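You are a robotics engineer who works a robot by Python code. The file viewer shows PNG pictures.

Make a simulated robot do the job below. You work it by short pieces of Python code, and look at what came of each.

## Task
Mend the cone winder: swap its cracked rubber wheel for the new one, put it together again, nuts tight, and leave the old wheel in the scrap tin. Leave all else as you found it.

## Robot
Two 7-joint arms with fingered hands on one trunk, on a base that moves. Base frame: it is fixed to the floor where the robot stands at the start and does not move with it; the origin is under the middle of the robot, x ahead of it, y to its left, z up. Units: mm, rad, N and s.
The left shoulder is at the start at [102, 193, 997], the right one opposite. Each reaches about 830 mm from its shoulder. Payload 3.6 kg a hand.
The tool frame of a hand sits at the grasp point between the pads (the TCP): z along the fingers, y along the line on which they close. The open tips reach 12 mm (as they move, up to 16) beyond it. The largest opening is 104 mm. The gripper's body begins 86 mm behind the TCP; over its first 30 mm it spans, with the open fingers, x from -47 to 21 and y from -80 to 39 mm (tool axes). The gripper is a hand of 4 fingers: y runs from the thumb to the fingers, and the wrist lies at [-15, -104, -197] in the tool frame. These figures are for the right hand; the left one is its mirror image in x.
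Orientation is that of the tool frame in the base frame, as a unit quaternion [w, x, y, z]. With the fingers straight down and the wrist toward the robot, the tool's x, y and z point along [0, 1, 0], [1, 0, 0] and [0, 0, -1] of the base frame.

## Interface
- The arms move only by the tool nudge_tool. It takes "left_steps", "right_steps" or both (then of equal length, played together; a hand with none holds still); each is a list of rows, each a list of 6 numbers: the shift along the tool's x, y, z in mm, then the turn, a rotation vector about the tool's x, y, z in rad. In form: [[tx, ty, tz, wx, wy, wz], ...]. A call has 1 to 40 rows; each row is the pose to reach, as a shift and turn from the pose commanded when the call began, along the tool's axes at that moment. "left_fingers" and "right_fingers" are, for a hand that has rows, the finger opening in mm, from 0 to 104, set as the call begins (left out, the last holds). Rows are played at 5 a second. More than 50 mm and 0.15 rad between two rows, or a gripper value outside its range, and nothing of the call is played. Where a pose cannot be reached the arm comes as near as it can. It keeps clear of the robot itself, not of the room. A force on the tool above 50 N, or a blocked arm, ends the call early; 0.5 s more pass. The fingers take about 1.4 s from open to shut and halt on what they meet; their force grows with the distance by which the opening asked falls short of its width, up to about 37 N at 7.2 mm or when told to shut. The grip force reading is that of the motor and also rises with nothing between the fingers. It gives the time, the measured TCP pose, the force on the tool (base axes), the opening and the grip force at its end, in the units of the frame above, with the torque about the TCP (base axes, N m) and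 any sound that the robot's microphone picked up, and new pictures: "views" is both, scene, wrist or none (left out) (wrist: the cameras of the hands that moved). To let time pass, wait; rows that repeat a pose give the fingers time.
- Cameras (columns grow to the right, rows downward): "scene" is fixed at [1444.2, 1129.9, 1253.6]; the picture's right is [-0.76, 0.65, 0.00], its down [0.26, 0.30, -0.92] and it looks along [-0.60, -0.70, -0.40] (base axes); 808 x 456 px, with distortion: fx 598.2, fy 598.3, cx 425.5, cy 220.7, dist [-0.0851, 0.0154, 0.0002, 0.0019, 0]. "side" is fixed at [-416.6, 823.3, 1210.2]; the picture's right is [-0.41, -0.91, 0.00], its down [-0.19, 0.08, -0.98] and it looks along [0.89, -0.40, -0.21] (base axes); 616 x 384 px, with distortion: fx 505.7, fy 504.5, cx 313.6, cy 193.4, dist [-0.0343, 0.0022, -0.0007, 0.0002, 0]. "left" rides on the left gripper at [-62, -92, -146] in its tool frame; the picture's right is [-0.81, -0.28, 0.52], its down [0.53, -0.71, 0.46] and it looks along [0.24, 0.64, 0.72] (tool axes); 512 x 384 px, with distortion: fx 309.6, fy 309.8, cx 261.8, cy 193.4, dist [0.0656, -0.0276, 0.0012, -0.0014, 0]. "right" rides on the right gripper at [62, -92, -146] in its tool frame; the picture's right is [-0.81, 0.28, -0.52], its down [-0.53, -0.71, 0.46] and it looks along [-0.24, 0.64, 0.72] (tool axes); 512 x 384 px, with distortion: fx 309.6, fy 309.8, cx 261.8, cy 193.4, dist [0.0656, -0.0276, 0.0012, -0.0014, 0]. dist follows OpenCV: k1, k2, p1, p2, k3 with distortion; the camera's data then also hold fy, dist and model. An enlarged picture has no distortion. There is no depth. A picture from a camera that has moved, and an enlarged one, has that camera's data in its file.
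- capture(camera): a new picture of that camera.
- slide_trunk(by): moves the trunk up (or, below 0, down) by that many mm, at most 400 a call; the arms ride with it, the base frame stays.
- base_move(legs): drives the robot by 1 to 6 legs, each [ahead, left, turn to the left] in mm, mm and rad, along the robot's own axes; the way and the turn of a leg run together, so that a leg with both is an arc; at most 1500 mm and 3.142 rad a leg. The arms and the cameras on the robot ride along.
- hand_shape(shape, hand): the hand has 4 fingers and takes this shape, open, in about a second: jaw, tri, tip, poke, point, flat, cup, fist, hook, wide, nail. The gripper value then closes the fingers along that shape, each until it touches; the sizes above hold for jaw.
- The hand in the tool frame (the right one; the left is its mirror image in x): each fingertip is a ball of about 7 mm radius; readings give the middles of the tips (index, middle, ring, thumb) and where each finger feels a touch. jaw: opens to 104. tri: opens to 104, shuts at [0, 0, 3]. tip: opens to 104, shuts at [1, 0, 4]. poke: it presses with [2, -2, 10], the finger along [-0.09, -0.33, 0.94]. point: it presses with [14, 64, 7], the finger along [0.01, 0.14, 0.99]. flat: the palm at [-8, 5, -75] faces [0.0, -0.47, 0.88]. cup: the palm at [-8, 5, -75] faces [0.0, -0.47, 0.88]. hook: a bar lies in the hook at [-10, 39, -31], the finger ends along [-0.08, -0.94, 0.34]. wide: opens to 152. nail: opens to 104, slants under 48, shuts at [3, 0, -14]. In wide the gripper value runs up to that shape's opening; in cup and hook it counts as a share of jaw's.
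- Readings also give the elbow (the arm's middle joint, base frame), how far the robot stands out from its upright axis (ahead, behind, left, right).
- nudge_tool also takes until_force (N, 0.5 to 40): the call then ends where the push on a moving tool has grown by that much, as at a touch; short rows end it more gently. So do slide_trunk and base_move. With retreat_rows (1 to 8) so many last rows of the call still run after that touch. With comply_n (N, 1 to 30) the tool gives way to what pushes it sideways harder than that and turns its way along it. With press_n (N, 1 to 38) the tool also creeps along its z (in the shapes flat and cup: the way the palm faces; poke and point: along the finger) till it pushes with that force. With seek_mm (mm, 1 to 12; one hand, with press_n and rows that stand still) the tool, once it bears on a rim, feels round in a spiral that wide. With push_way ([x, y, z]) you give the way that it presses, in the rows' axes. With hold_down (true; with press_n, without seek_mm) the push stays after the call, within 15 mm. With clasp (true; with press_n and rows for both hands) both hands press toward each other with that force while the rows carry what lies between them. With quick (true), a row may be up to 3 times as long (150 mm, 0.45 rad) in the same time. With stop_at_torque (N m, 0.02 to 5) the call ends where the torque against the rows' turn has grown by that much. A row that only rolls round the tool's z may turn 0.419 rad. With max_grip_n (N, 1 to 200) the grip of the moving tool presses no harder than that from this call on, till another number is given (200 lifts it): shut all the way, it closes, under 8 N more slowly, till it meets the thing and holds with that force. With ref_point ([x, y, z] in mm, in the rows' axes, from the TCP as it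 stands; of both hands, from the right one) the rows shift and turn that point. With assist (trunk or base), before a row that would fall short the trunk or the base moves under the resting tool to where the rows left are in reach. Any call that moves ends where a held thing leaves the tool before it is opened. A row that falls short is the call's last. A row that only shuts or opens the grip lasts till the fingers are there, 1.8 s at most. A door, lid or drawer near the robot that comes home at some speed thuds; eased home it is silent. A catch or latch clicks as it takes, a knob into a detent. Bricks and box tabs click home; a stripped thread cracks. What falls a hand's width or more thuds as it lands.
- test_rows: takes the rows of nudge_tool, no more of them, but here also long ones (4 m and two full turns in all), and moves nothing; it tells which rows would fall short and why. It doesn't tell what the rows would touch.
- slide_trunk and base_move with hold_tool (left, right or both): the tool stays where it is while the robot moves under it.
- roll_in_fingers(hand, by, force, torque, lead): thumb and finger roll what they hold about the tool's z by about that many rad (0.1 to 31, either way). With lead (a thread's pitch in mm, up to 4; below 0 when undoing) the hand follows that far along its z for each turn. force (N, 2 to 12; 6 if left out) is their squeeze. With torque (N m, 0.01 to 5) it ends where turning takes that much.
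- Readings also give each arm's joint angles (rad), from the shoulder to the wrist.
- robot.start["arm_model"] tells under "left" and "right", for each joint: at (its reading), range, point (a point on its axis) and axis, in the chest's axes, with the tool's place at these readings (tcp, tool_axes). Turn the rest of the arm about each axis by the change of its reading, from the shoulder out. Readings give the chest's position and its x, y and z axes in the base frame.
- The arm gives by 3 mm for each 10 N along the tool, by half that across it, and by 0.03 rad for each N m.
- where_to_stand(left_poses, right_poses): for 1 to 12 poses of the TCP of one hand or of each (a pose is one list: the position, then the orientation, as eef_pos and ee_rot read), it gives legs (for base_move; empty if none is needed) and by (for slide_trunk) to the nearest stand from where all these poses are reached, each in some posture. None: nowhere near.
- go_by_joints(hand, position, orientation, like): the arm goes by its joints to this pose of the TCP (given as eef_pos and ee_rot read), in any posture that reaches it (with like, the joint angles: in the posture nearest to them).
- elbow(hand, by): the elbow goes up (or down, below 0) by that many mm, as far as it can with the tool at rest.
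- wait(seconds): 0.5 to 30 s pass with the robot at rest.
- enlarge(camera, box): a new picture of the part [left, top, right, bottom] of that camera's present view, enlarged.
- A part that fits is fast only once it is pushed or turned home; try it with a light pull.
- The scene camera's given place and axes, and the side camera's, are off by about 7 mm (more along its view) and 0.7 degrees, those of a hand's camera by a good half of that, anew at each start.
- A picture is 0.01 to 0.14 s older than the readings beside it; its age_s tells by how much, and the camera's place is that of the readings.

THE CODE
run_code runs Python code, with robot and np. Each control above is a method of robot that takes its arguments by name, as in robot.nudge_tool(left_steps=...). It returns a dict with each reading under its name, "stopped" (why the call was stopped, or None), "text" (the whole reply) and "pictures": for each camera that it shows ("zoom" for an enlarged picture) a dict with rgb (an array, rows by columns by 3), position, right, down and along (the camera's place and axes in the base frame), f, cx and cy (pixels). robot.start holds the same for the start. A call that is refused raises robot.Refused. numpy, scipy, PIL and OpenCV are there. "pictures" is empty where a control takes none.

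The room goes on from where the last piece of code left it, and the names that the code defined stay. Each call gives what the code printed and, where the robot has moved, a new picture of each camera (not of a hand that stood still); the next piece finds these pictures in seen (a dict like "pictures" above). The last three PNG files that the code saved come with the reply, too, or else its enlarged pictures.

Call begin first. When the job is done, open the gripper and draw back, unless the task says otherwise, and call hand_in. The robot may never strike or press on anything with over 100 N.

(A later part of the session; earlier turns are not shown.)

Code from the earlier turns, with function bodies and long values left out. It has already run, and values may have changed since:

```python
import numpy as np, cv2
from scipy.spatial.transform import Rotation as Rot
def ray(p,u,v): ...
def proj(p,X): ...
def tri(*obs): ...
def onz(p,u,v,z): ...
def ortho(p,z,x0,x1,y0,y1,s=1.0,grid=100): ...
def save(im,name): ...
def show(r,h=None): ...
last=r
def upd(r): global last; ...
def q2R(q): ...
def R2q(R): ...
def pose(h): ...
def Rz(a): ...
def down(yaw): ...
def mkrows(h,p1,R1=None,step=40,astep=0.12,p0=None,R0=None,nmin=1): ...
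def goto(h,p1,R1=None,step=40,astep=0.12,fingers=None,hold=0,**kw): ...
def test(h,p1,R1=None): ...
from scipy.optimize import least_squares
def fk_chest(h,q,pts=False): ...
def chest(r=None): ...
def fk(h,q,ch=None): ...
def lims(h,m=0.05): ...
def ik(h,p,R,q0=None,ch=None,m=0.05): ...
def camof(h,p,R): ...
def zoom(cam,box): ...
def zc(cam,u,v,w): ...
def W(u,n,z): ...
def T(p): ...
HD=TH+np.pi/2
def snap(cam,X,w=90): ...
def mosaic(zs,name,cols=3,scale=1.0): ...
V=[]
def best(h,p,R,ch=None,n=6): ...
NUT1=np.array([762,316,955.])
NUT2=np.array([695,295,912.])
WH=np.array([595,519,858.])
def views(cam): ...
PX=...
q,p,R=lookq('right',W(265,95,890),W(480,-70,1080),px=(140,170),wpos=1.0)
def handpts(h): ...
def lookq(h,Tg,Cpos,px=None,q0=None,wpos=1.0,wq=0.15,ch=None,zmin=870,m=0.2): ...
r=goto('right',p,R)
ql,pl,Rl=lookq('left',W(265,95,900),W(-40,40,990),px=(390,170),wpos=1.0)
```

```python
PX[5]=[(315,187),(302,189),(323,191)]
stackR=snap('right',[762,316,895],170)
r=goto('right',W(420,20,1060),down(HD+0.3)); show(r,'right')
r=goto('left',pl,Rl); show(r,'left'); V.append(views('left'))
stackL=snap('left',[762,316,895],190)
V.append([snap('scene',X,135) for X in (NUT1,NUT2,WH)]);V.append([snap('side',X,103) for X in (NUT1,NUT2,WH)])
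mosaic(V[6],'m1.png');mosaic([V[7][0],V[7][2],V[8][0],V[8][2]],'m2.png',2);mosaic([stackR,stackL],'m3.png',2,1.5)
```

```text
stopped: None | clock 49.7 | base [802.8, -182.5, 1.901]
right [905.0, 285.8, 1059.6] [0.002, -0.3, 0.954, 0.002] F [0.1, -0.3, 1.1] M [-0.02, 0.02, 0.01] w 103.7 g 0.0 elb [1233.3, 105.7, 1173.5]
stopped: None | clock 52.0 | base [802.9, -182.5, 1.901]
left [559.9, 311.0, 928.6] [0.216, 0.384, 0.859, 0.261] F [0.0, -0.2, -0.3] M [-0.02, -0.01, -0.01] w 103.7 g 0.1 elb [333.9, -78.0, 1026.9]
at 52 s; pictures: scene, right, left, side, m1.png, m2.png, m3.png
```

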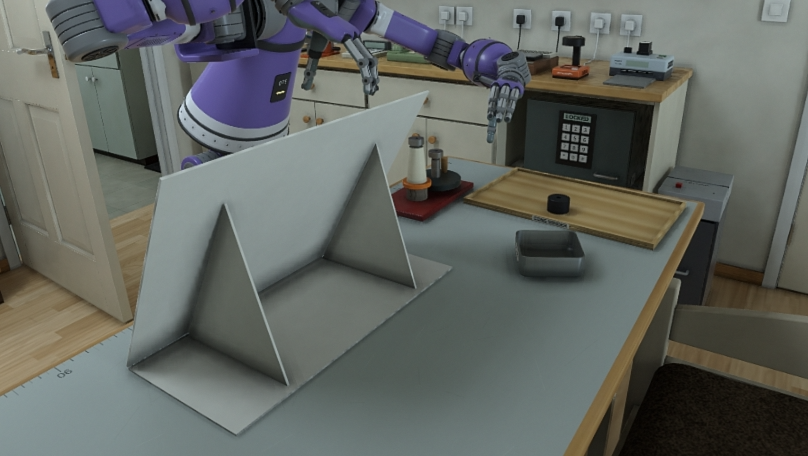

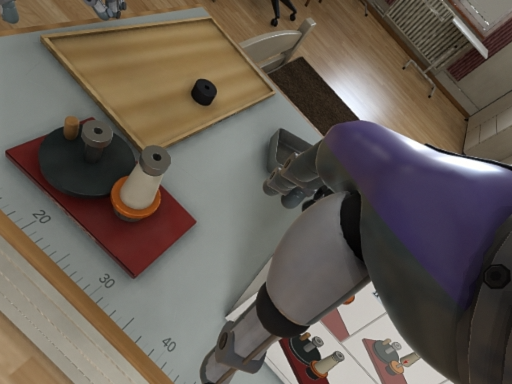

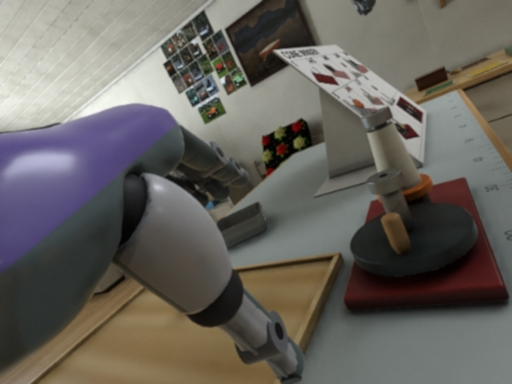

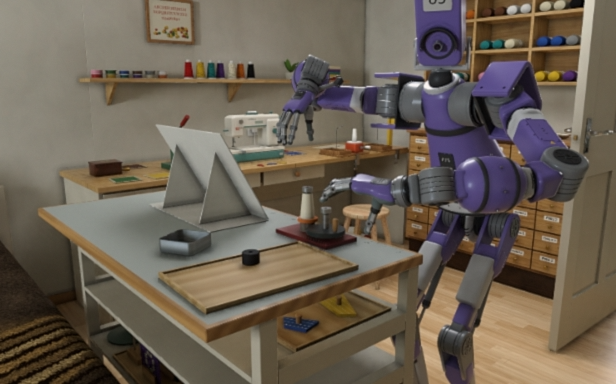

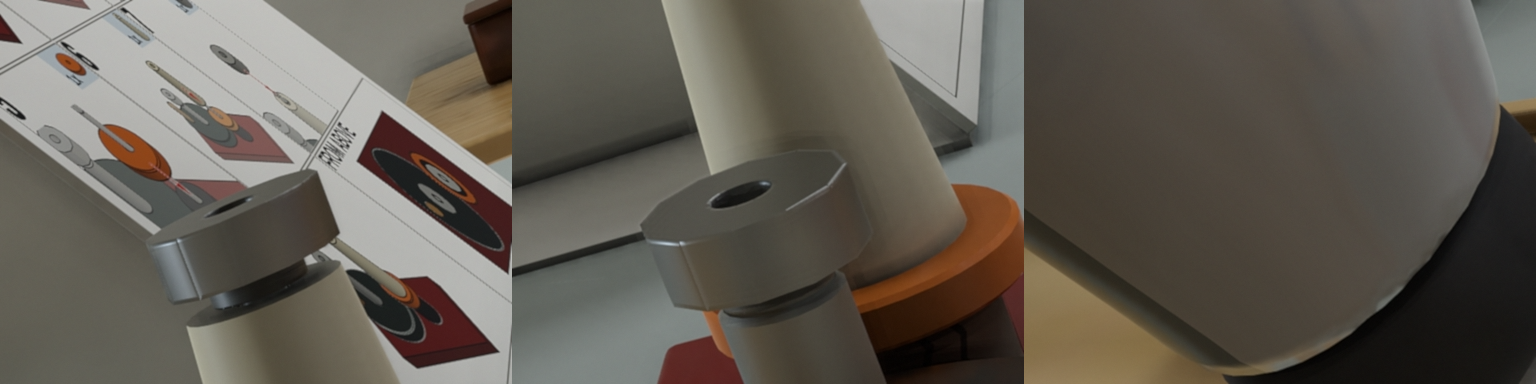

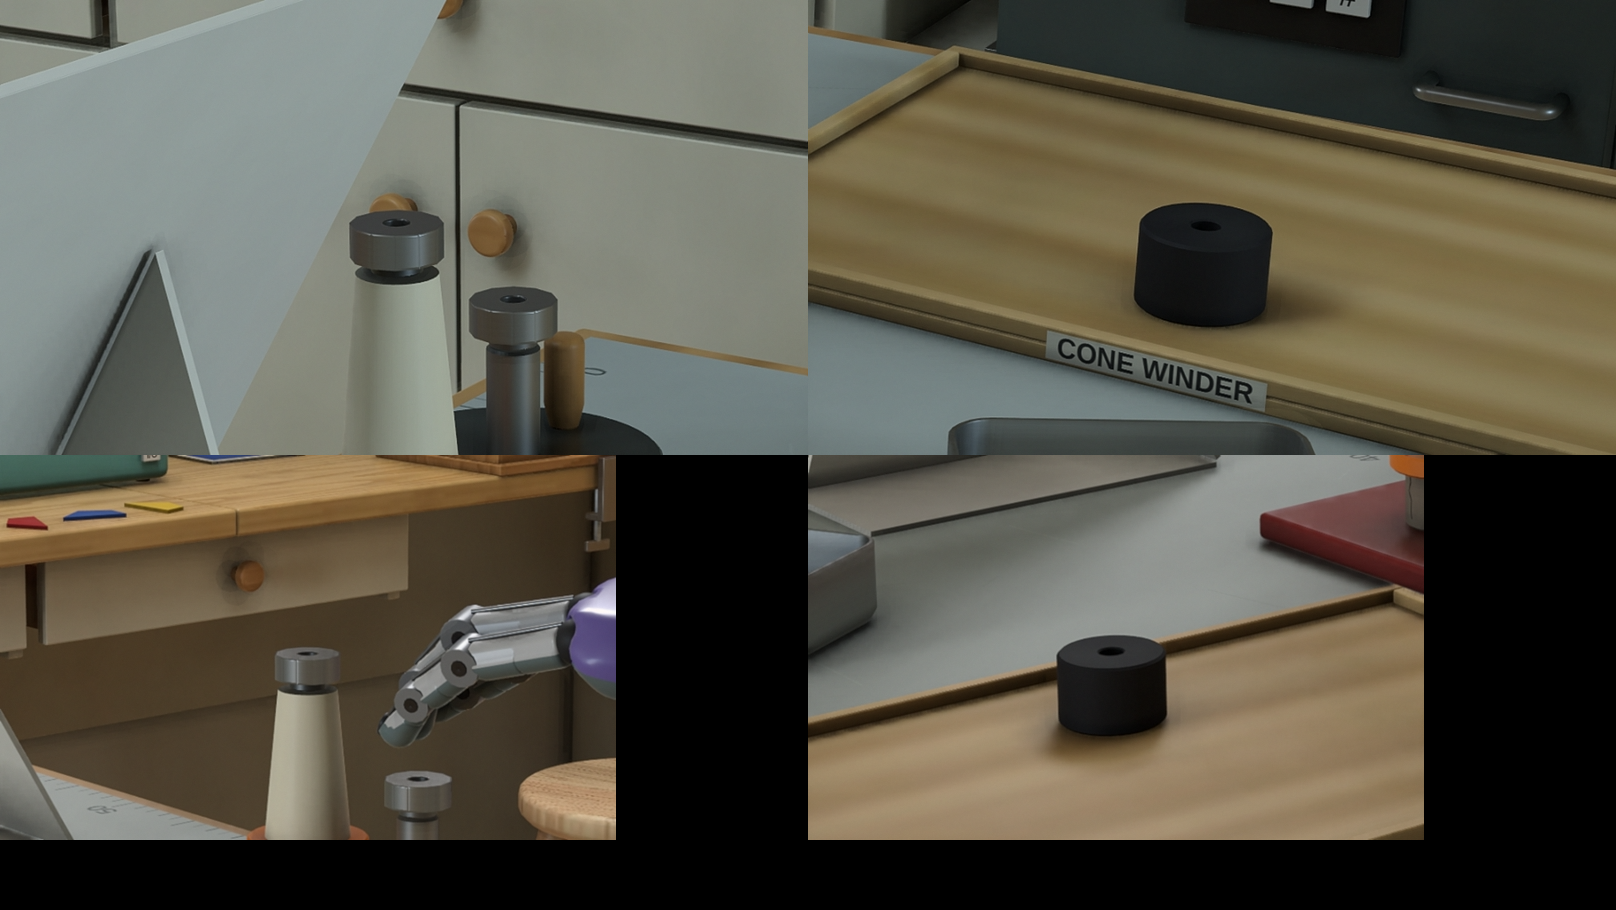

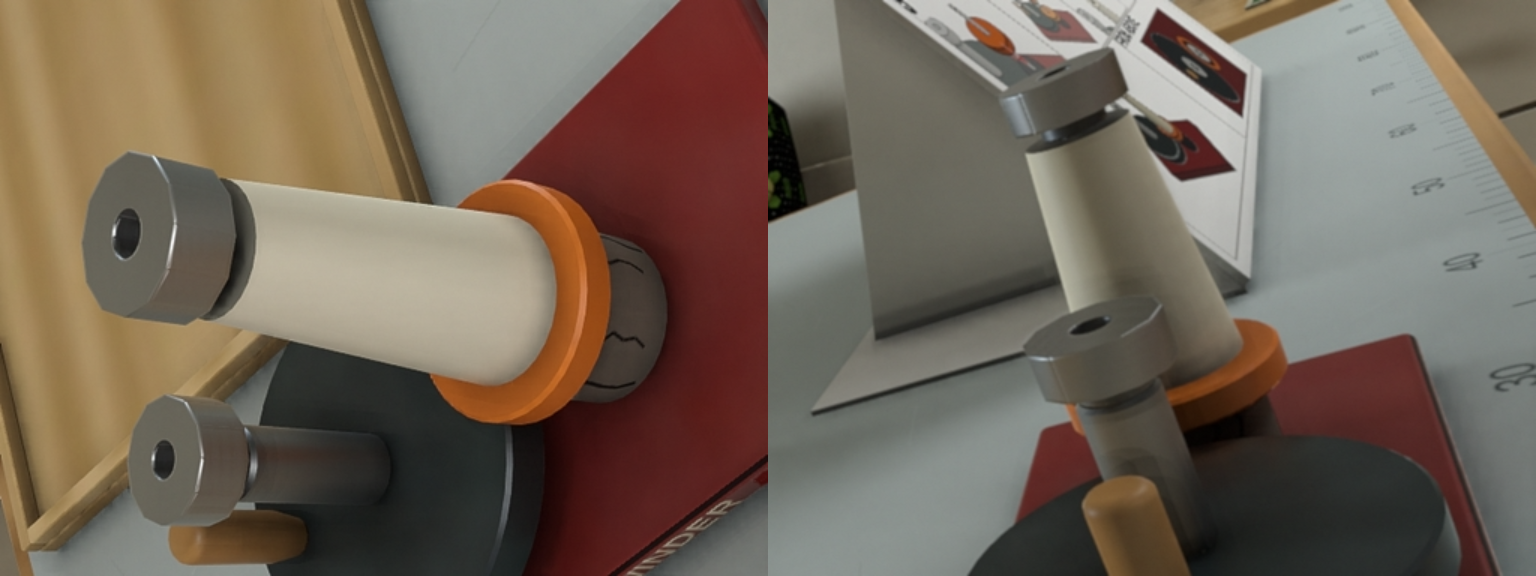

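```python
PX[6]=[(229,205),(228,194),None]
OBS=[]  # (view id, picture, point name, u, v)
names=['n1','n2','wh']
for i,px in PX.items():
    for j,uv in enumerate(px):
        if uv: OBS.append((i,V[i][j],names[j],*uv))
OBS+=[(7,V[7][0],'n1',396,222),(7,V[7][0],'n2',513,299),(7,V[7][2],'wh',398,226),(8,V[8][0],'n1',307,198),(8,V[8][0],'n2',418,324),(8,V[8][2],'wh',303,196)]
cams=['right','left','scene','side']
CAL={c:np.zeros(6) for c in cams}
def corr(p,cam=None,cal=None,extra=None):
    cam=cam or p['cam']; e=(CAL[cam] if cal is None else cal)
    A=np.array([p['right'],p['down'],p['along']],float).T
    U_,_,V_=np.linalg.svd(A);A=U_@V_
    pos=np.array(p['position'],float)+A@e[:3]; A2=A@Rot.from_rotvec(e[3:]).as_matrix()
    if extra is not None:
        Re=Rot.from_rotvec(extra[3:]).as_matrix(); c=p['tcp'][0]
        pos=c+Re@(pos-c)+extra[:3]; A2=Re@A2
    q=dict(p); q.update(position=pos,right=A2[:,0],down=A2[:,1],along=A2[:,2]); return q
def pin(p,X):
    d=np.array(X)-p['position']; z=d@p['along']
    return np.array([p['f']*(d@p['right'])/z+p['cx'],p['f']*(d@p['down'])/z+p['cy']])
def bundle(OBS,init):
    pn=list(init); vids=sorted({o[0] for o in OBS if o[1]['cam'] in('left','right')},key=str)
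    x0=np.r_[np.concatenate([init[k] for k in pn]),np.zeros(24),np.zeros(6*len(vids))]
    n=3*len(pn)
    def f(x):
        res=[]
        for vid,p,k,u,v in OBS:
            ci=cams.index(p['cam']); ex=x[n+24+6*vids.index(vid):][:6] if vid in vids else None
            X=x[3*pn.index(k):][:3]
            res+=list((pin(corr(p,cal=x[n+6*ci:][:6],extra=ex),X)-[u,v])/1.5)
        for ci,c in enumerate(cams):
            e=x[n+6*ci:][:6]; s=(2.5,0.0045) if ci<2 else (5,0.008)
            res+=list(e[:3]/s[0])+list(e[3:]/s[1])
        for i in range(len(vids)):
            e=x[n+24+6*i:][:6]; res+=list(e[:3]/0.5)+list(e[3:]/0.002)
        return np.array(res)
    s=least_squares(f,x0,x_scale='jac'); x=s.x; C=np.linalg.inv(s.jac.T@s.jac); sd=np.sqrt(np.diag(C))
    P={k:x[3*i:3*i+3] for i,k in enumerate(pn)}
    for i,k in enumerate(pn): print(k,P[k].round(1),sd[3*i:3*i+3].round(1),T(P[k]))
    for ci,c in enumerate(cams): CAL[c]=x[n+6*ci:][:6].copy(); print(c,CAL[c][:3].round(1),np.degrees(CAL[c][3:]).round(2))
    print('cost',2*s.cost,'nobs',2*len(OBS))
    for i,v in enumerate(vids): print(v,x[n+24+6*i:][:3].round(1),x[n+24+6*i+3:][:3].round(4))
    return P
P=bundle(OBS,{'n1':NUT1,'n2':NUT2,'wh':WH})
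```

```text
n1 [768.7 320.2 950.6] [0.6 0.6 0.7] [300.9  94.2 950.6]
n2 [701.6 298.5 907.4] [0.6 0.6 0.7] [230.3  93.6 907.4]
wh [604.9 526.  851.5] [0.9 1.  0.9] [206.4 339.7 851.5]
right [ 3.9 -2.1 -2.7] [ 0.41 -0.33 -0.21]
left [3.2 1.8 0.4] [0.01 0.43 0.24]
scene [0.6 2.8 0.4] [-0.36  0.    0.39]
side [-2.3  2.  -2.3] [-0.03 -0.17 -0.15]
cost 29.642536487551794 nobs 50
0 [-0.1 -0.1 -0.1] [-0.0002  0.0002  0.0002]
1 [-0.4  0.4  0.2] [ 0.0011  0.0012 -0.0012]
2 [ 0.2 -0.1 -0.1] [-0.0006 -0.0006 -0.0017]
3 [-0.2  0.2  0.2] [ 0.0004  0.0005 -0.0002]
4 [ 0.4 -0.6 -0.2] [-0.0015 -0.0007  0.0012]
5 [0.1 0.1 0.1] [0.0016 0.0011 0.0004]
6 [-0.   0.1 -0. ] [-0.0001  0.0001  0.0005]
at 52 s; pictures: none, as the robot has not moved
```

```python
SP=P['n1'][:2].copy(); SP2=P['n2'][:2].copy(); WHP=P['wh'].copy()
def circ(c,z,d,n=90):
    a=np.linspace(0,2*np.pi,n); return np.stack([c[0]+d/2*np.cos(a),c[1]+d/2*np.sin(a),np.full(n,z)],1)
def overlay(p,cs,s=2,pts=()):
    pc=corr(p); im=cv2.resize(np.ascontiguousarray(p['rgb']),None,fx=s,fy=s,interpolation=cv2.INTER_CUBIC)
    for c in cs:
        uv=(proj(pc,circ(*c,n=60))+0.5)*s-0.5
        for a in uv: cv2.circle(im,(int(round(a[0])),int(round(a[1]))),1,(0,255,0),-1)
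    for X in pts:
        a=(proj(pc,X)+0.5)*s-0.5; cv2.drawMarker(im,(int(round(a[0])),int(round(a[1]))),(255,0,0),cv2.MARKER_CROSS,12,1)
    return im
def fitcirc(p,c,uvs,z0,d0):
    pc=corr(p)
    def f(x):
        return [np.linalg.norm((lambda o,d:(o+d*(x[0]-o[2])/d[2]))(*ray(pc,*uv))[:2]-np.array(c[:2]))-x[1]/2 for uv in uvs]
    s=least_squares(f,[z0,d0]); return s.x.round(1),np.round(s.fun,2)
k=1/1.5
def sc(l,ox=0): return [((a-ox)*k,b*k) for a,b in l]
print('nut top',fitcirc(stackR,SP,sc([(130,152),(160,157),(175,220),(150,302),(122,318),(84,270),(86,204)]),950,28))
print('nut bot',fitcirc(stackR,SP,sc([(212,168),(237,232),(222,292),(190,324)]),940,28))
print('cone top',fitcirc(stackR,SP,sc([(232,180),(255,235),(242,290),(212,320)]),935,24))
print('cone bot',fitcirc(stackR,SP,sc([(505,215),(556,290),(540,345),(490,386)]),870,36))
print('disk top',fitcirc(stackR,SP,sc([(510,180),(585,290),(560,375),(490,424),(432,378),(460,210)]),870,50))
print('disk bot',fitcirc(stackR,SP,sc([(560,193),(610,285),(590,370),(535,422)]),860,50))
print('wheel bot',fitcirc(stackR,SP,sc([(635,243),(667,310),(655,365),(615,401)]),836,36))
print('crank top',fitcirc(stackR,SP2,sc([(505,450),(505,520),(492,570),(262,420),(283,350)]),850,100))
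print('crank bot',fitcirc(stackR,SP2,sc([(543,450),(543,520),(528,570)]),840,100))
pw=V[5][2]
print('new top',fitcirc(pw,WHP,[(340,107),(372,150),(352,230),(303,274),(279,215),(300,140)],851,36))
print('new bot',fitcirc(pw,WHP,[(455,158),(473,205),(455,280),(412,315)],830,36))
print('new hole',fitcirc(pw,WHP,[(327,169),(333,185),(320,213),(312,197)],851,8))
print('nut hole',fitcirc(V[5][0],SP,[(320,153),(335,182),(312,222),(296,190)],951,8))
```

```text
nut top (array([950.1,  29.2]), array([-0.48,  0.63, -0.22,  0.01, -0.07, -0.28,  0.4 ]))
nut bot (array([939.2,  28.8]), array([ 0.08,  0.18, -0.2 , -0.05]))
cone top (array([934.9,  26.2]), array([ 0.05,  0.17, -0.19, -0.03]))
cone bot (array([869.1,  37.6]), array([-0.2 ,  0.37, -0.46,  0.29]))
disk top (array([867.6,  52.8]), array([ 0.19, -0.23, -0.34,  0.98,  0.47, -1.07]))
disk bot (array([860.8,  53.4]), array([-0.27,  0.09, -0.17,  0.35]))
wheel bot (array([834.8,  40.2]), array([-0.17, -0.21,  0.21,  0.18]))
crank top (array([853.1,  98.5]), array([-1.48,  0.44,  1.03, -0.71,  0.71]))
crank bot (array([855.7, 127.3]), array([-0.68,  0.87, -0.19]))
new top (array([850.3,  38.6]), array([ 0.11,  1.39, -1.39,  0.17,  0.15, -0.43]))
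new bot (array([825.4,  39.4]), array([-0.15,  0.07, -0.06,  0.14]))
new hole (array([850.4,   9.6]), array([ 0.29, -0.32,  0.3 , -0.26]))
nut hole (array([950.2,   9. ]), array([-0.14,  0.03,  0.08,  0.04]))
at 52 s; pictures: none, as the robot has not moved
```

```python
stack=[(SP,950.6,29),(SP,939.4,29),(SP,935,26),(SP,868.5,38),(SP,868.5,53),(SP,860.5,53),(SP,835.5,40),(SP2,907.4,29),(SP2,851,100)]
zs2=snap('scene',[750,320,885],135); zd2=snap('side',[740,320,885],103)
mosaic([overlay(stackR,stack),overlay(stackL,stack)],'m1.png',2)
save(overlay(zs2,stack),'m2.png')
save(overlay(V[7][2],[(WHP,851.5,40),(WHP,826.5,40),(WHP,851.5,9.5)]),'m3.png')
```

```text
at 52 s; pictures: m2.png, m3.png
```

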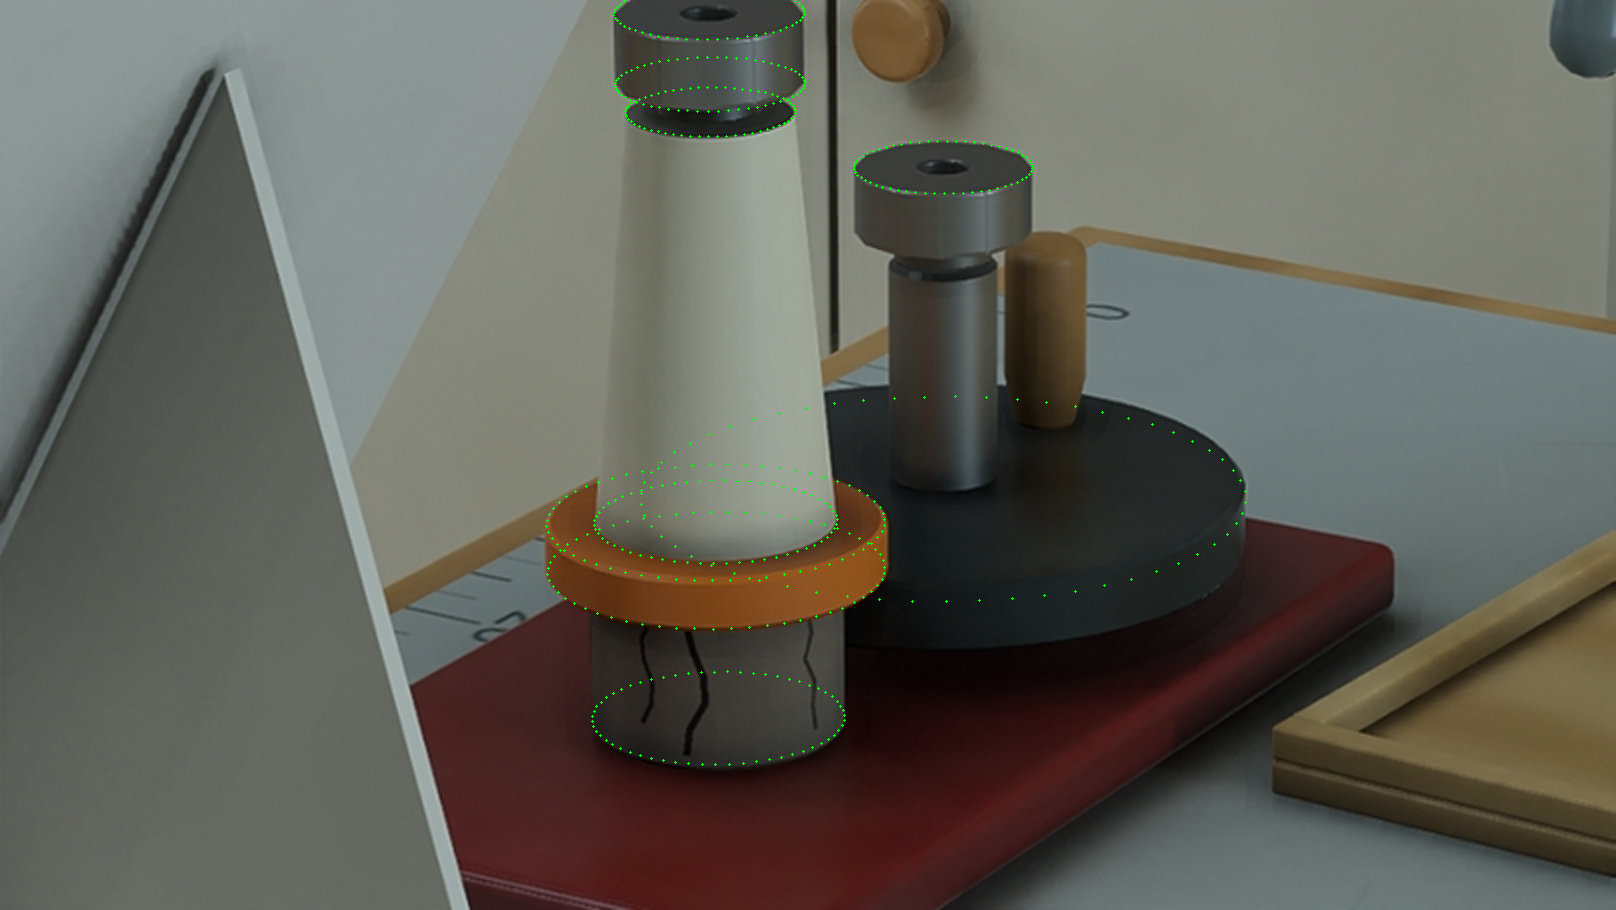

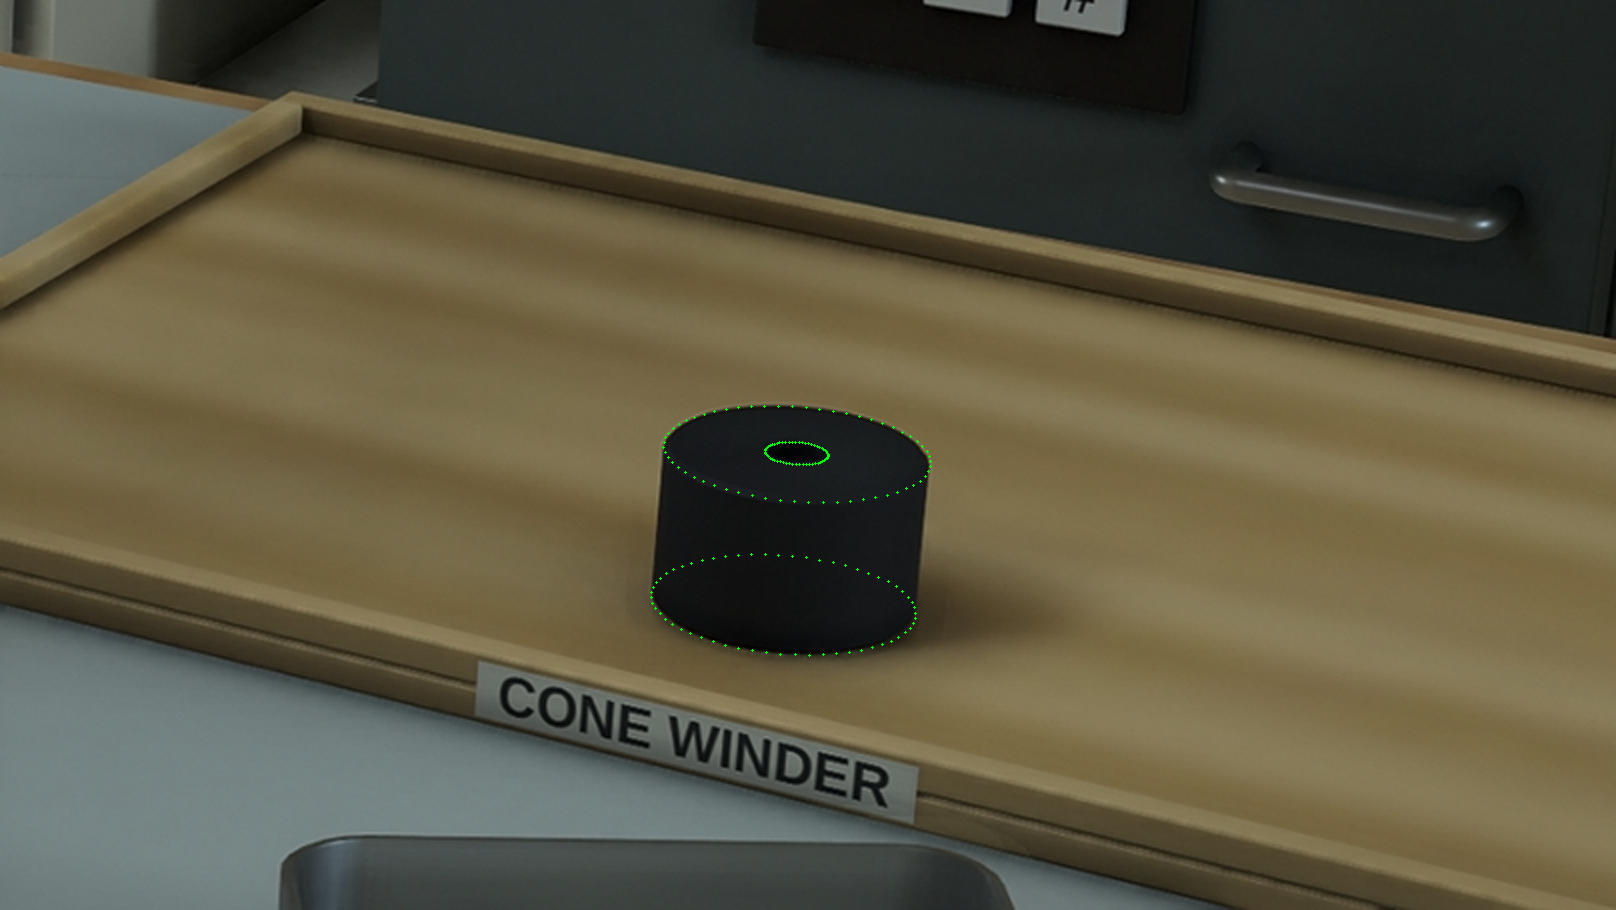

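```python
def fingers(h,w,n=1,**kw):
    return upd(robot.nudge_tool(**{h+'_steps':[[0]*6]*n,h+'_fingers':w},**kw))
r=goto('right',W(330,90,1030),down(HD+0.2))
for sh in ('tri','nail','tip'):
    r=upd(robot.hand_shape(shape=sh,hand='right')); print(sh,r['right_width'],r['right_fingertips'])
    for w in (70,53,40,28,15):
        r=fingers('right',w); print('  ',w,r['right_width'],r['right_fingertips'])
r=fingers('right',40)
print(r['text'])
p,R=pose('right')
mosaic([snap('left',p+[0,0,50],200),snap('side',p+[0,0,50],160),snap('scene',p+[0,0,50],200)],'m1.png',2)
```

```text
tri 102.1 [[7.9, 58.2, 2.8], [-9.0, 58.8, 4.3], [-25.0, -8.4, -51.5], [0.1, -58.9, 1.2]]
   70 70.0 [[9.5, 40.4, 3.8], [-8.5, 42.0, 3.8], [-24.6, -6.7, -55.0], [0.5, -41.8, 3.3]]
   53 52.2 [[8.6, 33.8, 4.1], [-9.2, 33.6, 3.7], [-25.1, -7.3, -55.3], [-0.3, -33.1, 2.5]]
   40 40.6 [[8.3, 26.9, 4.4], [-9.3, 27.3, 4.2], [-24.9, -6.3, -54.8], [-0.8, -28.1, 2.7]]
   28 24.0 [[8.7, 21.9, 4.5], [-9.5, 21.0, 4.3], [-25.2, -7.1, -56.2], [0.5, -21.4, 3.2]]
   15 13.4 [[8.7, 13.9, 4.2], [-9.3, 15.0, 3.9], [-24.5, -7.2, -54.6], [-0.4, -15.1, 3.3]]
nail 97.8 [[1.1, 57.4, 3.2], [-9.3, -4.0, -43.8], [-24.5, -7.2, -54.6], [0.5, -59.1, 1.7]]
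   70 70.5 [[1.5, 37.1, 2.7], [-9.0, -3.9, -48.1], [-25.6, -7.0, -55.2], [0.4, -38.4, 3.2]]
   53 53.1 [[0.5, 26.8, -10.4], [-9.2, -3.9, -48.7], [-25.4, -7.5, -56.2], [1.0, -27.2, -9.9]]
   40 40.2 [[1.7, 25.6, -14.5], [-8.5, -3.2, -47.8], [-25.0, -7.0, -54.9], [1.1, -27.0, -15.2]]
   28 28.0 [[2.4, 20.9, -14.5], [-8.5, -3.2, -47.8], [-25.0, -7.0, -54.9], [2.5, -21.8, -15.1]]
   15 15.1 [[3.2, 14.9, -14.9], [-8.5, -3.2, -47.8], [-25.0, -7.0, -54.9], [1.8, -15.2, -14.5]]
tip 98.0 [[0.2, 58.1, 2.1], [-8.5, -3.2, -47.8], [-25.0, -7.0, -54.9], [1.0, -58.4, 1.8]]
   70 70.3 [[-0.3, 41.8, 3.8], [-8.5, -3.2, -47.8], [-25.0, -7.0, -54.9], [0.4, -41.6, 3.3]]
   53 51.9 [[0.1, 32.8, 3.6], [-8.7, -5.0, -48.2], [-25.3, -7.3, -55.5], [0.1, -34.1, 2.9]]
   40 40.6 [[-0.6, 27.3, 3.5], [-8.7, -3.9, -47.4], [-25.3, -7.3, -55.5], [0.1, -28.4, 4.0]]
   28 26.9 [[-0.1, 20.0, 3.8], [-8.1, -4.1, -47.4], [-24.5, -7.1, -54.3], [-0.1, -21.6, 3.4]]
   15 15.9 [[2.0, 8.6, 2.2], [-9.3, -3.5, -47.4], [-24.6, -6.2, -55.7], [0.6, -11.1, 0.9]]
clock: 75.2
left_eef_pos: [559.9, 310.8, 928.8]
left_ee_rot: [0.215, 0.383, 0.86, 0.261]
left_wrist_force: [-0.7, 0.1, -0.3]
left_mean force: [0.02, -0.13, -0.04]
left_moment: [0.01, 0.01, 0.01]
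left_width: 103.7
left_gripper_force: 0.0
left_shape: jaw
left_fingertips: [[-6.3, 59.2, 3.3], [11.1, 58.3, 3.5], [27.7, 59.6, -0.5], [-0.3, -58.7, 2.9]]
left_joint angles: [1.386, 0.873, -1.012, 1.578, 2.335, -0.719, -1.103]
left_elbow: [334.3, -81.5, 1028.4]
right_eef_pos: [798.0, 321.0, 1030.9]
right_ee_rot: [0.0, -0.249, 0.968, -0.003]
right_wrist_force: [0.8, -0.5, -1.0]
right_mean force: [0.03, -0.1, 0.27]
right_moment: [-0.01, 0.0, 0.01]
right_width: 39.8
right_gripper_force: 0.1
right_shape: tip
right_fingertips: [[0.3, 27.3, 4.4], [-9.3, -3.5, -47.4], [-25.3, -6.5, -55.5], [-0.4, -28.1, 3.2]]
right_joint angles: [2.196, 1.019, -1.438, 2.222, 1.21, -1.388, 1.052]
right_elbow: [1145.0, 203.7, 1183.9]
right joints allow a turn about the tool's z of: [2.443, -3.665]
trunk travel left (down, up): [-390.0, 146.0]
robot x, y, heading: [802.9, -182.5, 1.901]
stands out: [607.0, 261.0, 492.0, 507.0]
chest position: [789.5, -132.2, 1167.1]
chest axes: [[-0.2787, 0.8286, -0.4855], [-0.9478, -0.3188, 0.0], [-0.1548, 0.4601, 0.8742]]
stops so far: 1
at 75 s; pictures: scene, right, side, m1.png
```

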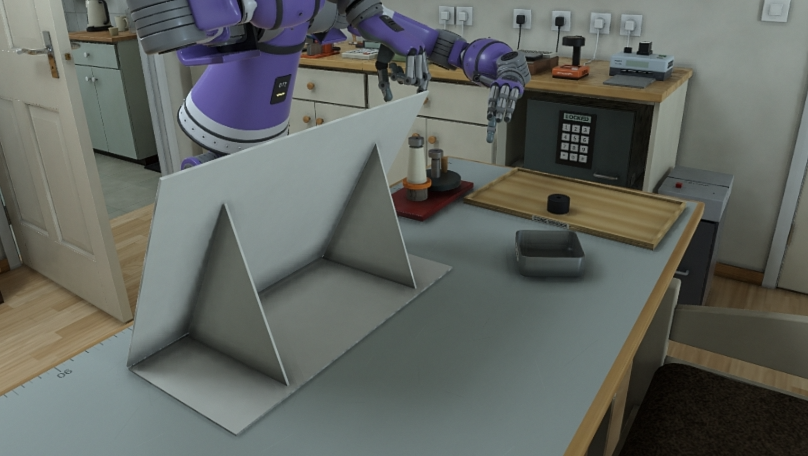

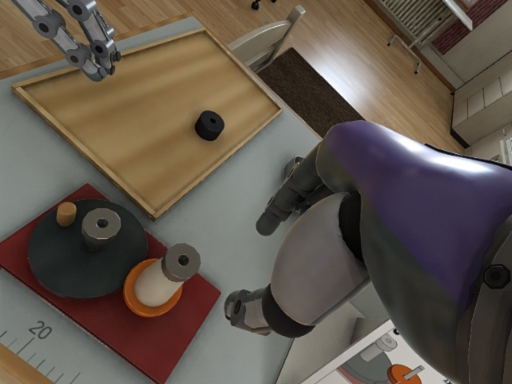

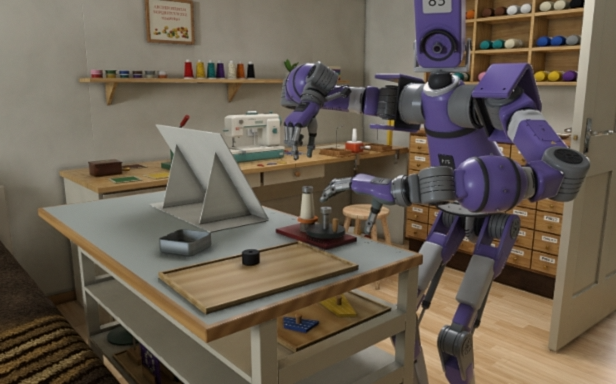

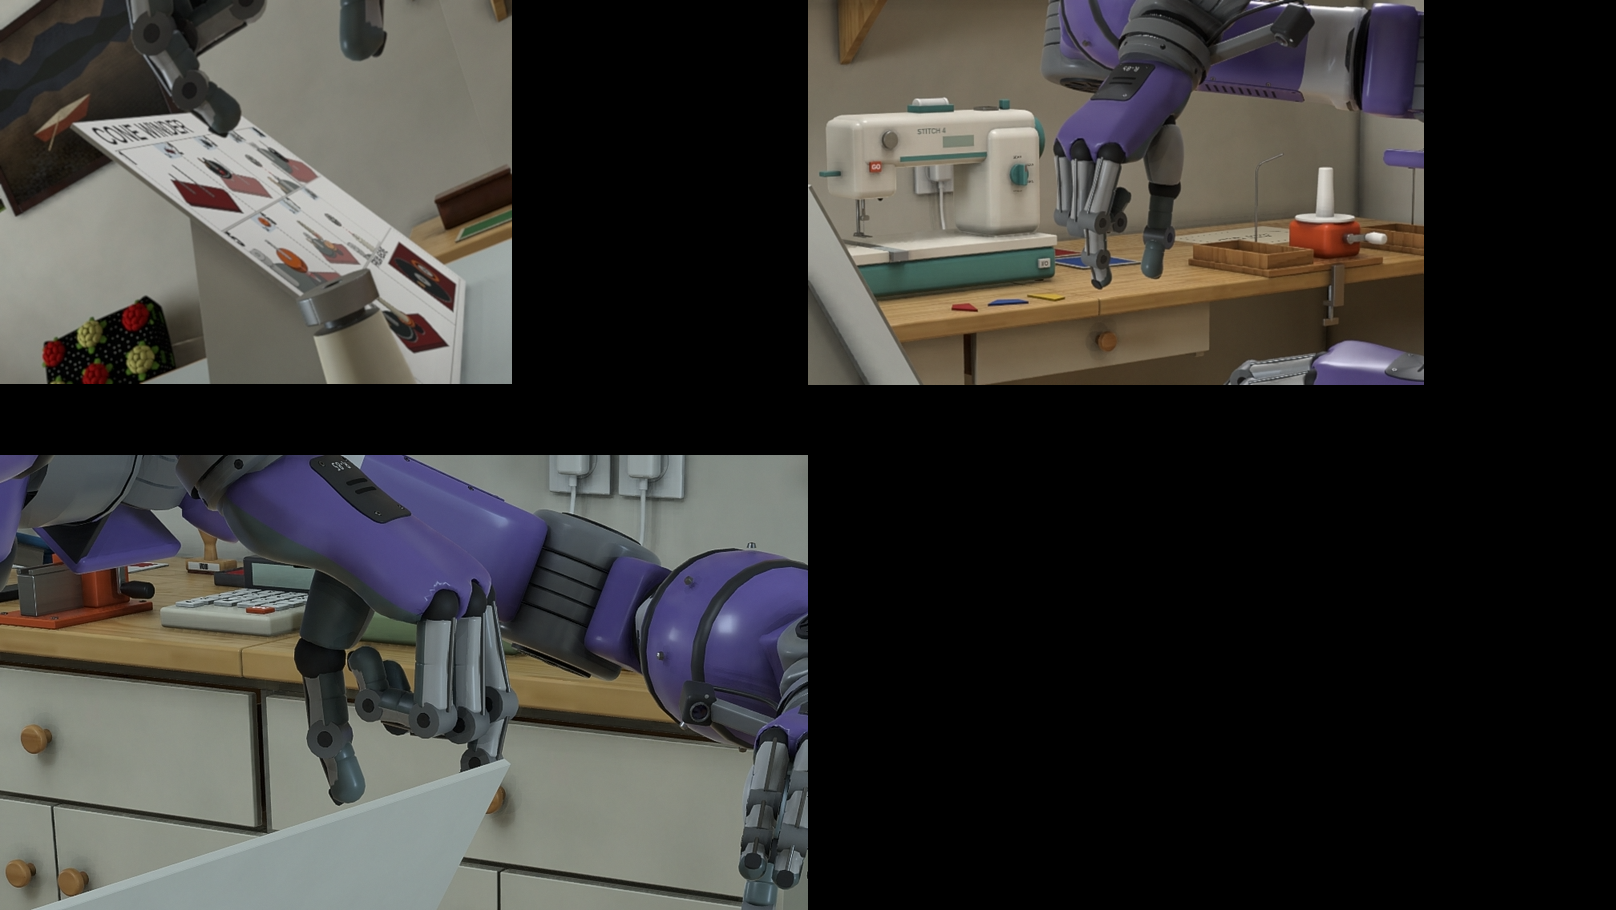

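```python
def settle(h,p,R,tol=0.5,n=2):
    for i in range(n):
        pp,RR=pose(h); a=np.linalg.norm(Rot.from_matrix(RR.T@R).as_rotvec())
        if np.linalg.norm(pp-p)<tol and a<0.005: break
        r=goto(h,p,R,hold=1)
        if r['stopped']: print('STOP',r['stopped']); break
    pp,RR=pose(h); print(h,'err',(pp-p).round(1),Rot.from_matrix(RR@R.T).as_rotvec().round(3))
def P3(xy,z): return np.array([xy[0],xy[1],z],float)
YN=HD+0.2; RN=down(YN)
r=goto('right',P3(SP,985),RN,fingers=44); settle('right',P3(SP,985),RN)
r=goto('right',P3(SP,948.7),RN,step=8,until_force=4); show(r,'right'); settle('right',P3(SP,948.7),RN)
a=snap('left',P3(SP,950),100);b=snap('right',P3(SP,948),150);c=snap('scene',P3(SP,948),135);d=snap('side',P3(SP,948),103)
mosaic([a,b,c,d],'m1.png',2)
```

```text
right err [ 0.9 -1.7 -0.1] [-0.004 -0.001 -0.002]
stopped: None | clock 79.3 | base [802.9, -182.5, 1.901]
right [767.4, 321.3, 947.0] [0.0, -0.249, 0.968, -0.004] F [-0.2, 0.1, 0.4] M [-0.01, 0.03, -0.03] w 43.5 g 0.1 elb [1119.3, 214.0, 1147.6]
right err [ 0.5 -0.3  0.6] [ 0.005 -0.003  0.007]
at 80 s; pictures: scene, right, side, m1.png
```

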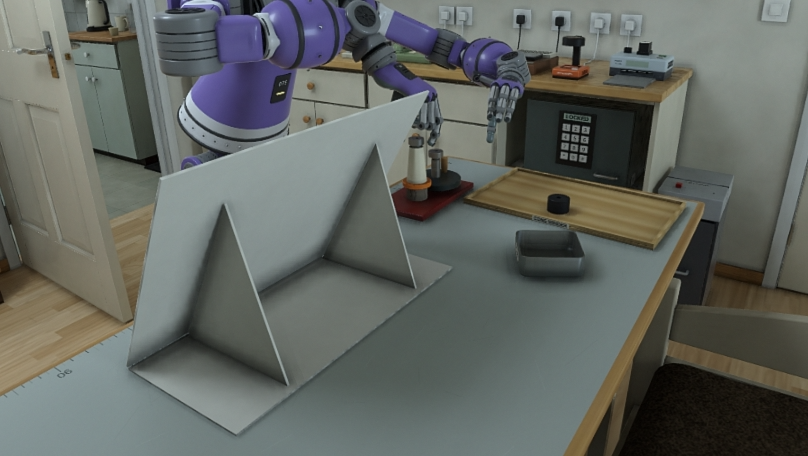

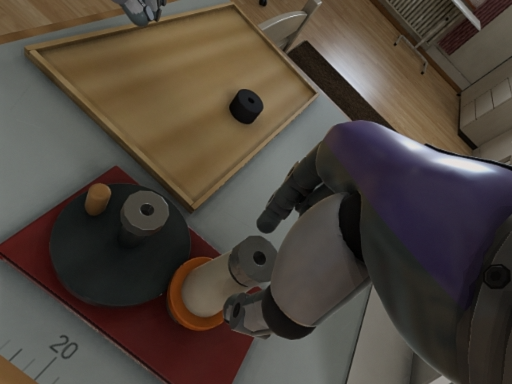

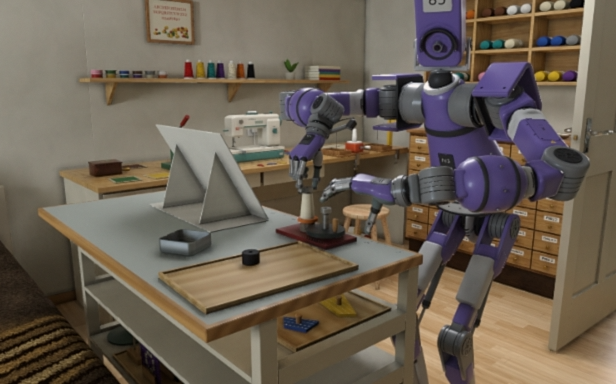

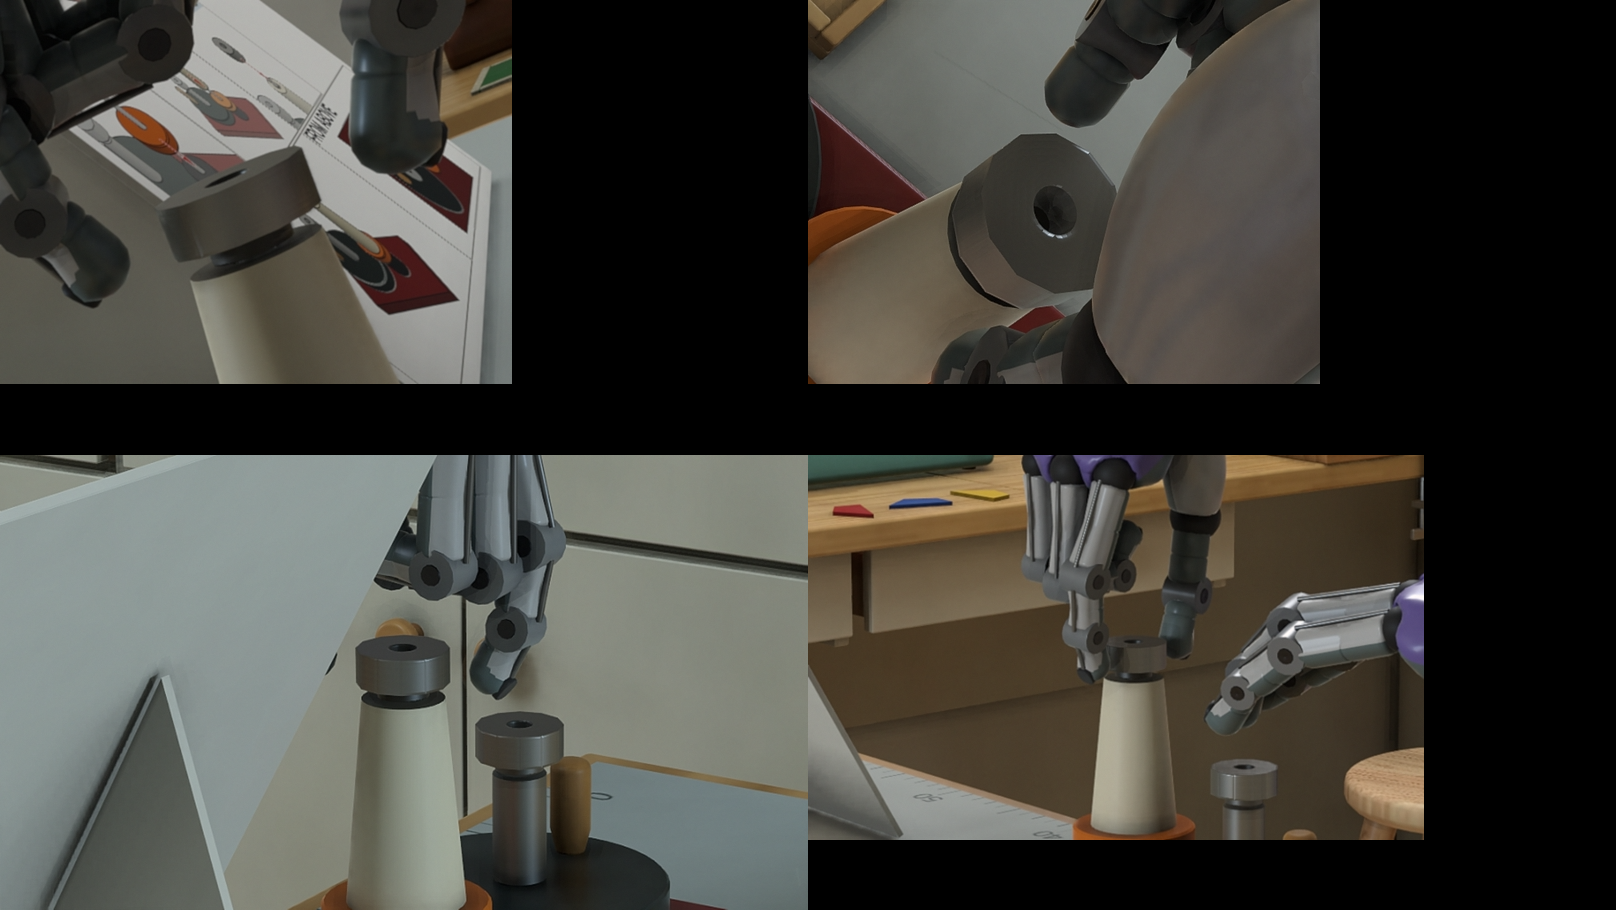

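```python
def toolpt(z,uv,zt):
    # intersection of pixel ray with plane tool-z = zt, in tool frame
    pc=corr(z); o,d=ray(pc,*uv); p,R=z['tcp']; o=R.T@(o-p); d=R.T@d
    return (o+d*(zt-o[2])/d[2]).round(1)
print('nut top in tool',toolpt(b,(1054-808,211),-1.6), 'world',onz(corr(b),1054-808,211,950.6))
p,R=pose('right'); tips=np.array(last['right_fingertips']); print(tips)
ims=[]
for z in (a,b,c,d):
    pc=corr(z); im=overlay(z,[(SP,950.6,29)],s=1)
    for t in tips[[0,3]]:
        X=p+R@t; uv=proj(pc,X); rad=7*pc['f']/((X-pc['position'])@pc['along'])
        cv2.circle(im,(int(uv[0]),int(uv[1])),int(rad),(255,0,0),1)
    ims.append(im)
mosaic(ims,'m1.png',2)
ms=[]
for i in range(6):
    r=upd(robot.wait(seconds=0.5)); ms.append(r['right_eef_pos']+r['right_ee_rot'])
print(np.array(ms))
```

```text
nut top in tool [ 0.6 -0.3 -1.6] world [768.8 319.6 950.6]
[[ -0.2  29.2   4.4]
 [ -9.3  -3.5 -47.4]
 [-25.3  -6.5 -55.5]
 [ -0.6 -29.7   3.3]]
[[ 7.694e+02  3.198e+02  9.491e+02  2.000e-03 -2.520e-01  9.680e-01
   2.000e-03]
 [ 7.695e+02  3.198e+02  9.491e+02  2.000e-03 -2.520e-01  9.680e-01
   2.000e-03]
 [ 7.695e+02  3.198e+02  9.491e+02  2.000e-03 -2.520e-01  9.680e-01
   2.000e-03]
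 [ 7.695e+02  3.198e+02  9.491e+02  2.000e-03 -2.520e-01  9.680e-01
   2.000e-03]
 [ 7.695e+02  3.198e+02  9.491e+02  2.000e-03 -2.520e-01  9.680e-01
   2.000e-03]
 [ 7.695e+02  3.198e+02  9.491e+02  2.000e-03 -2.520e-01  9.680e-01
   2.000e-03]]
at 83 s; pictures: scene, side, m1.png
```

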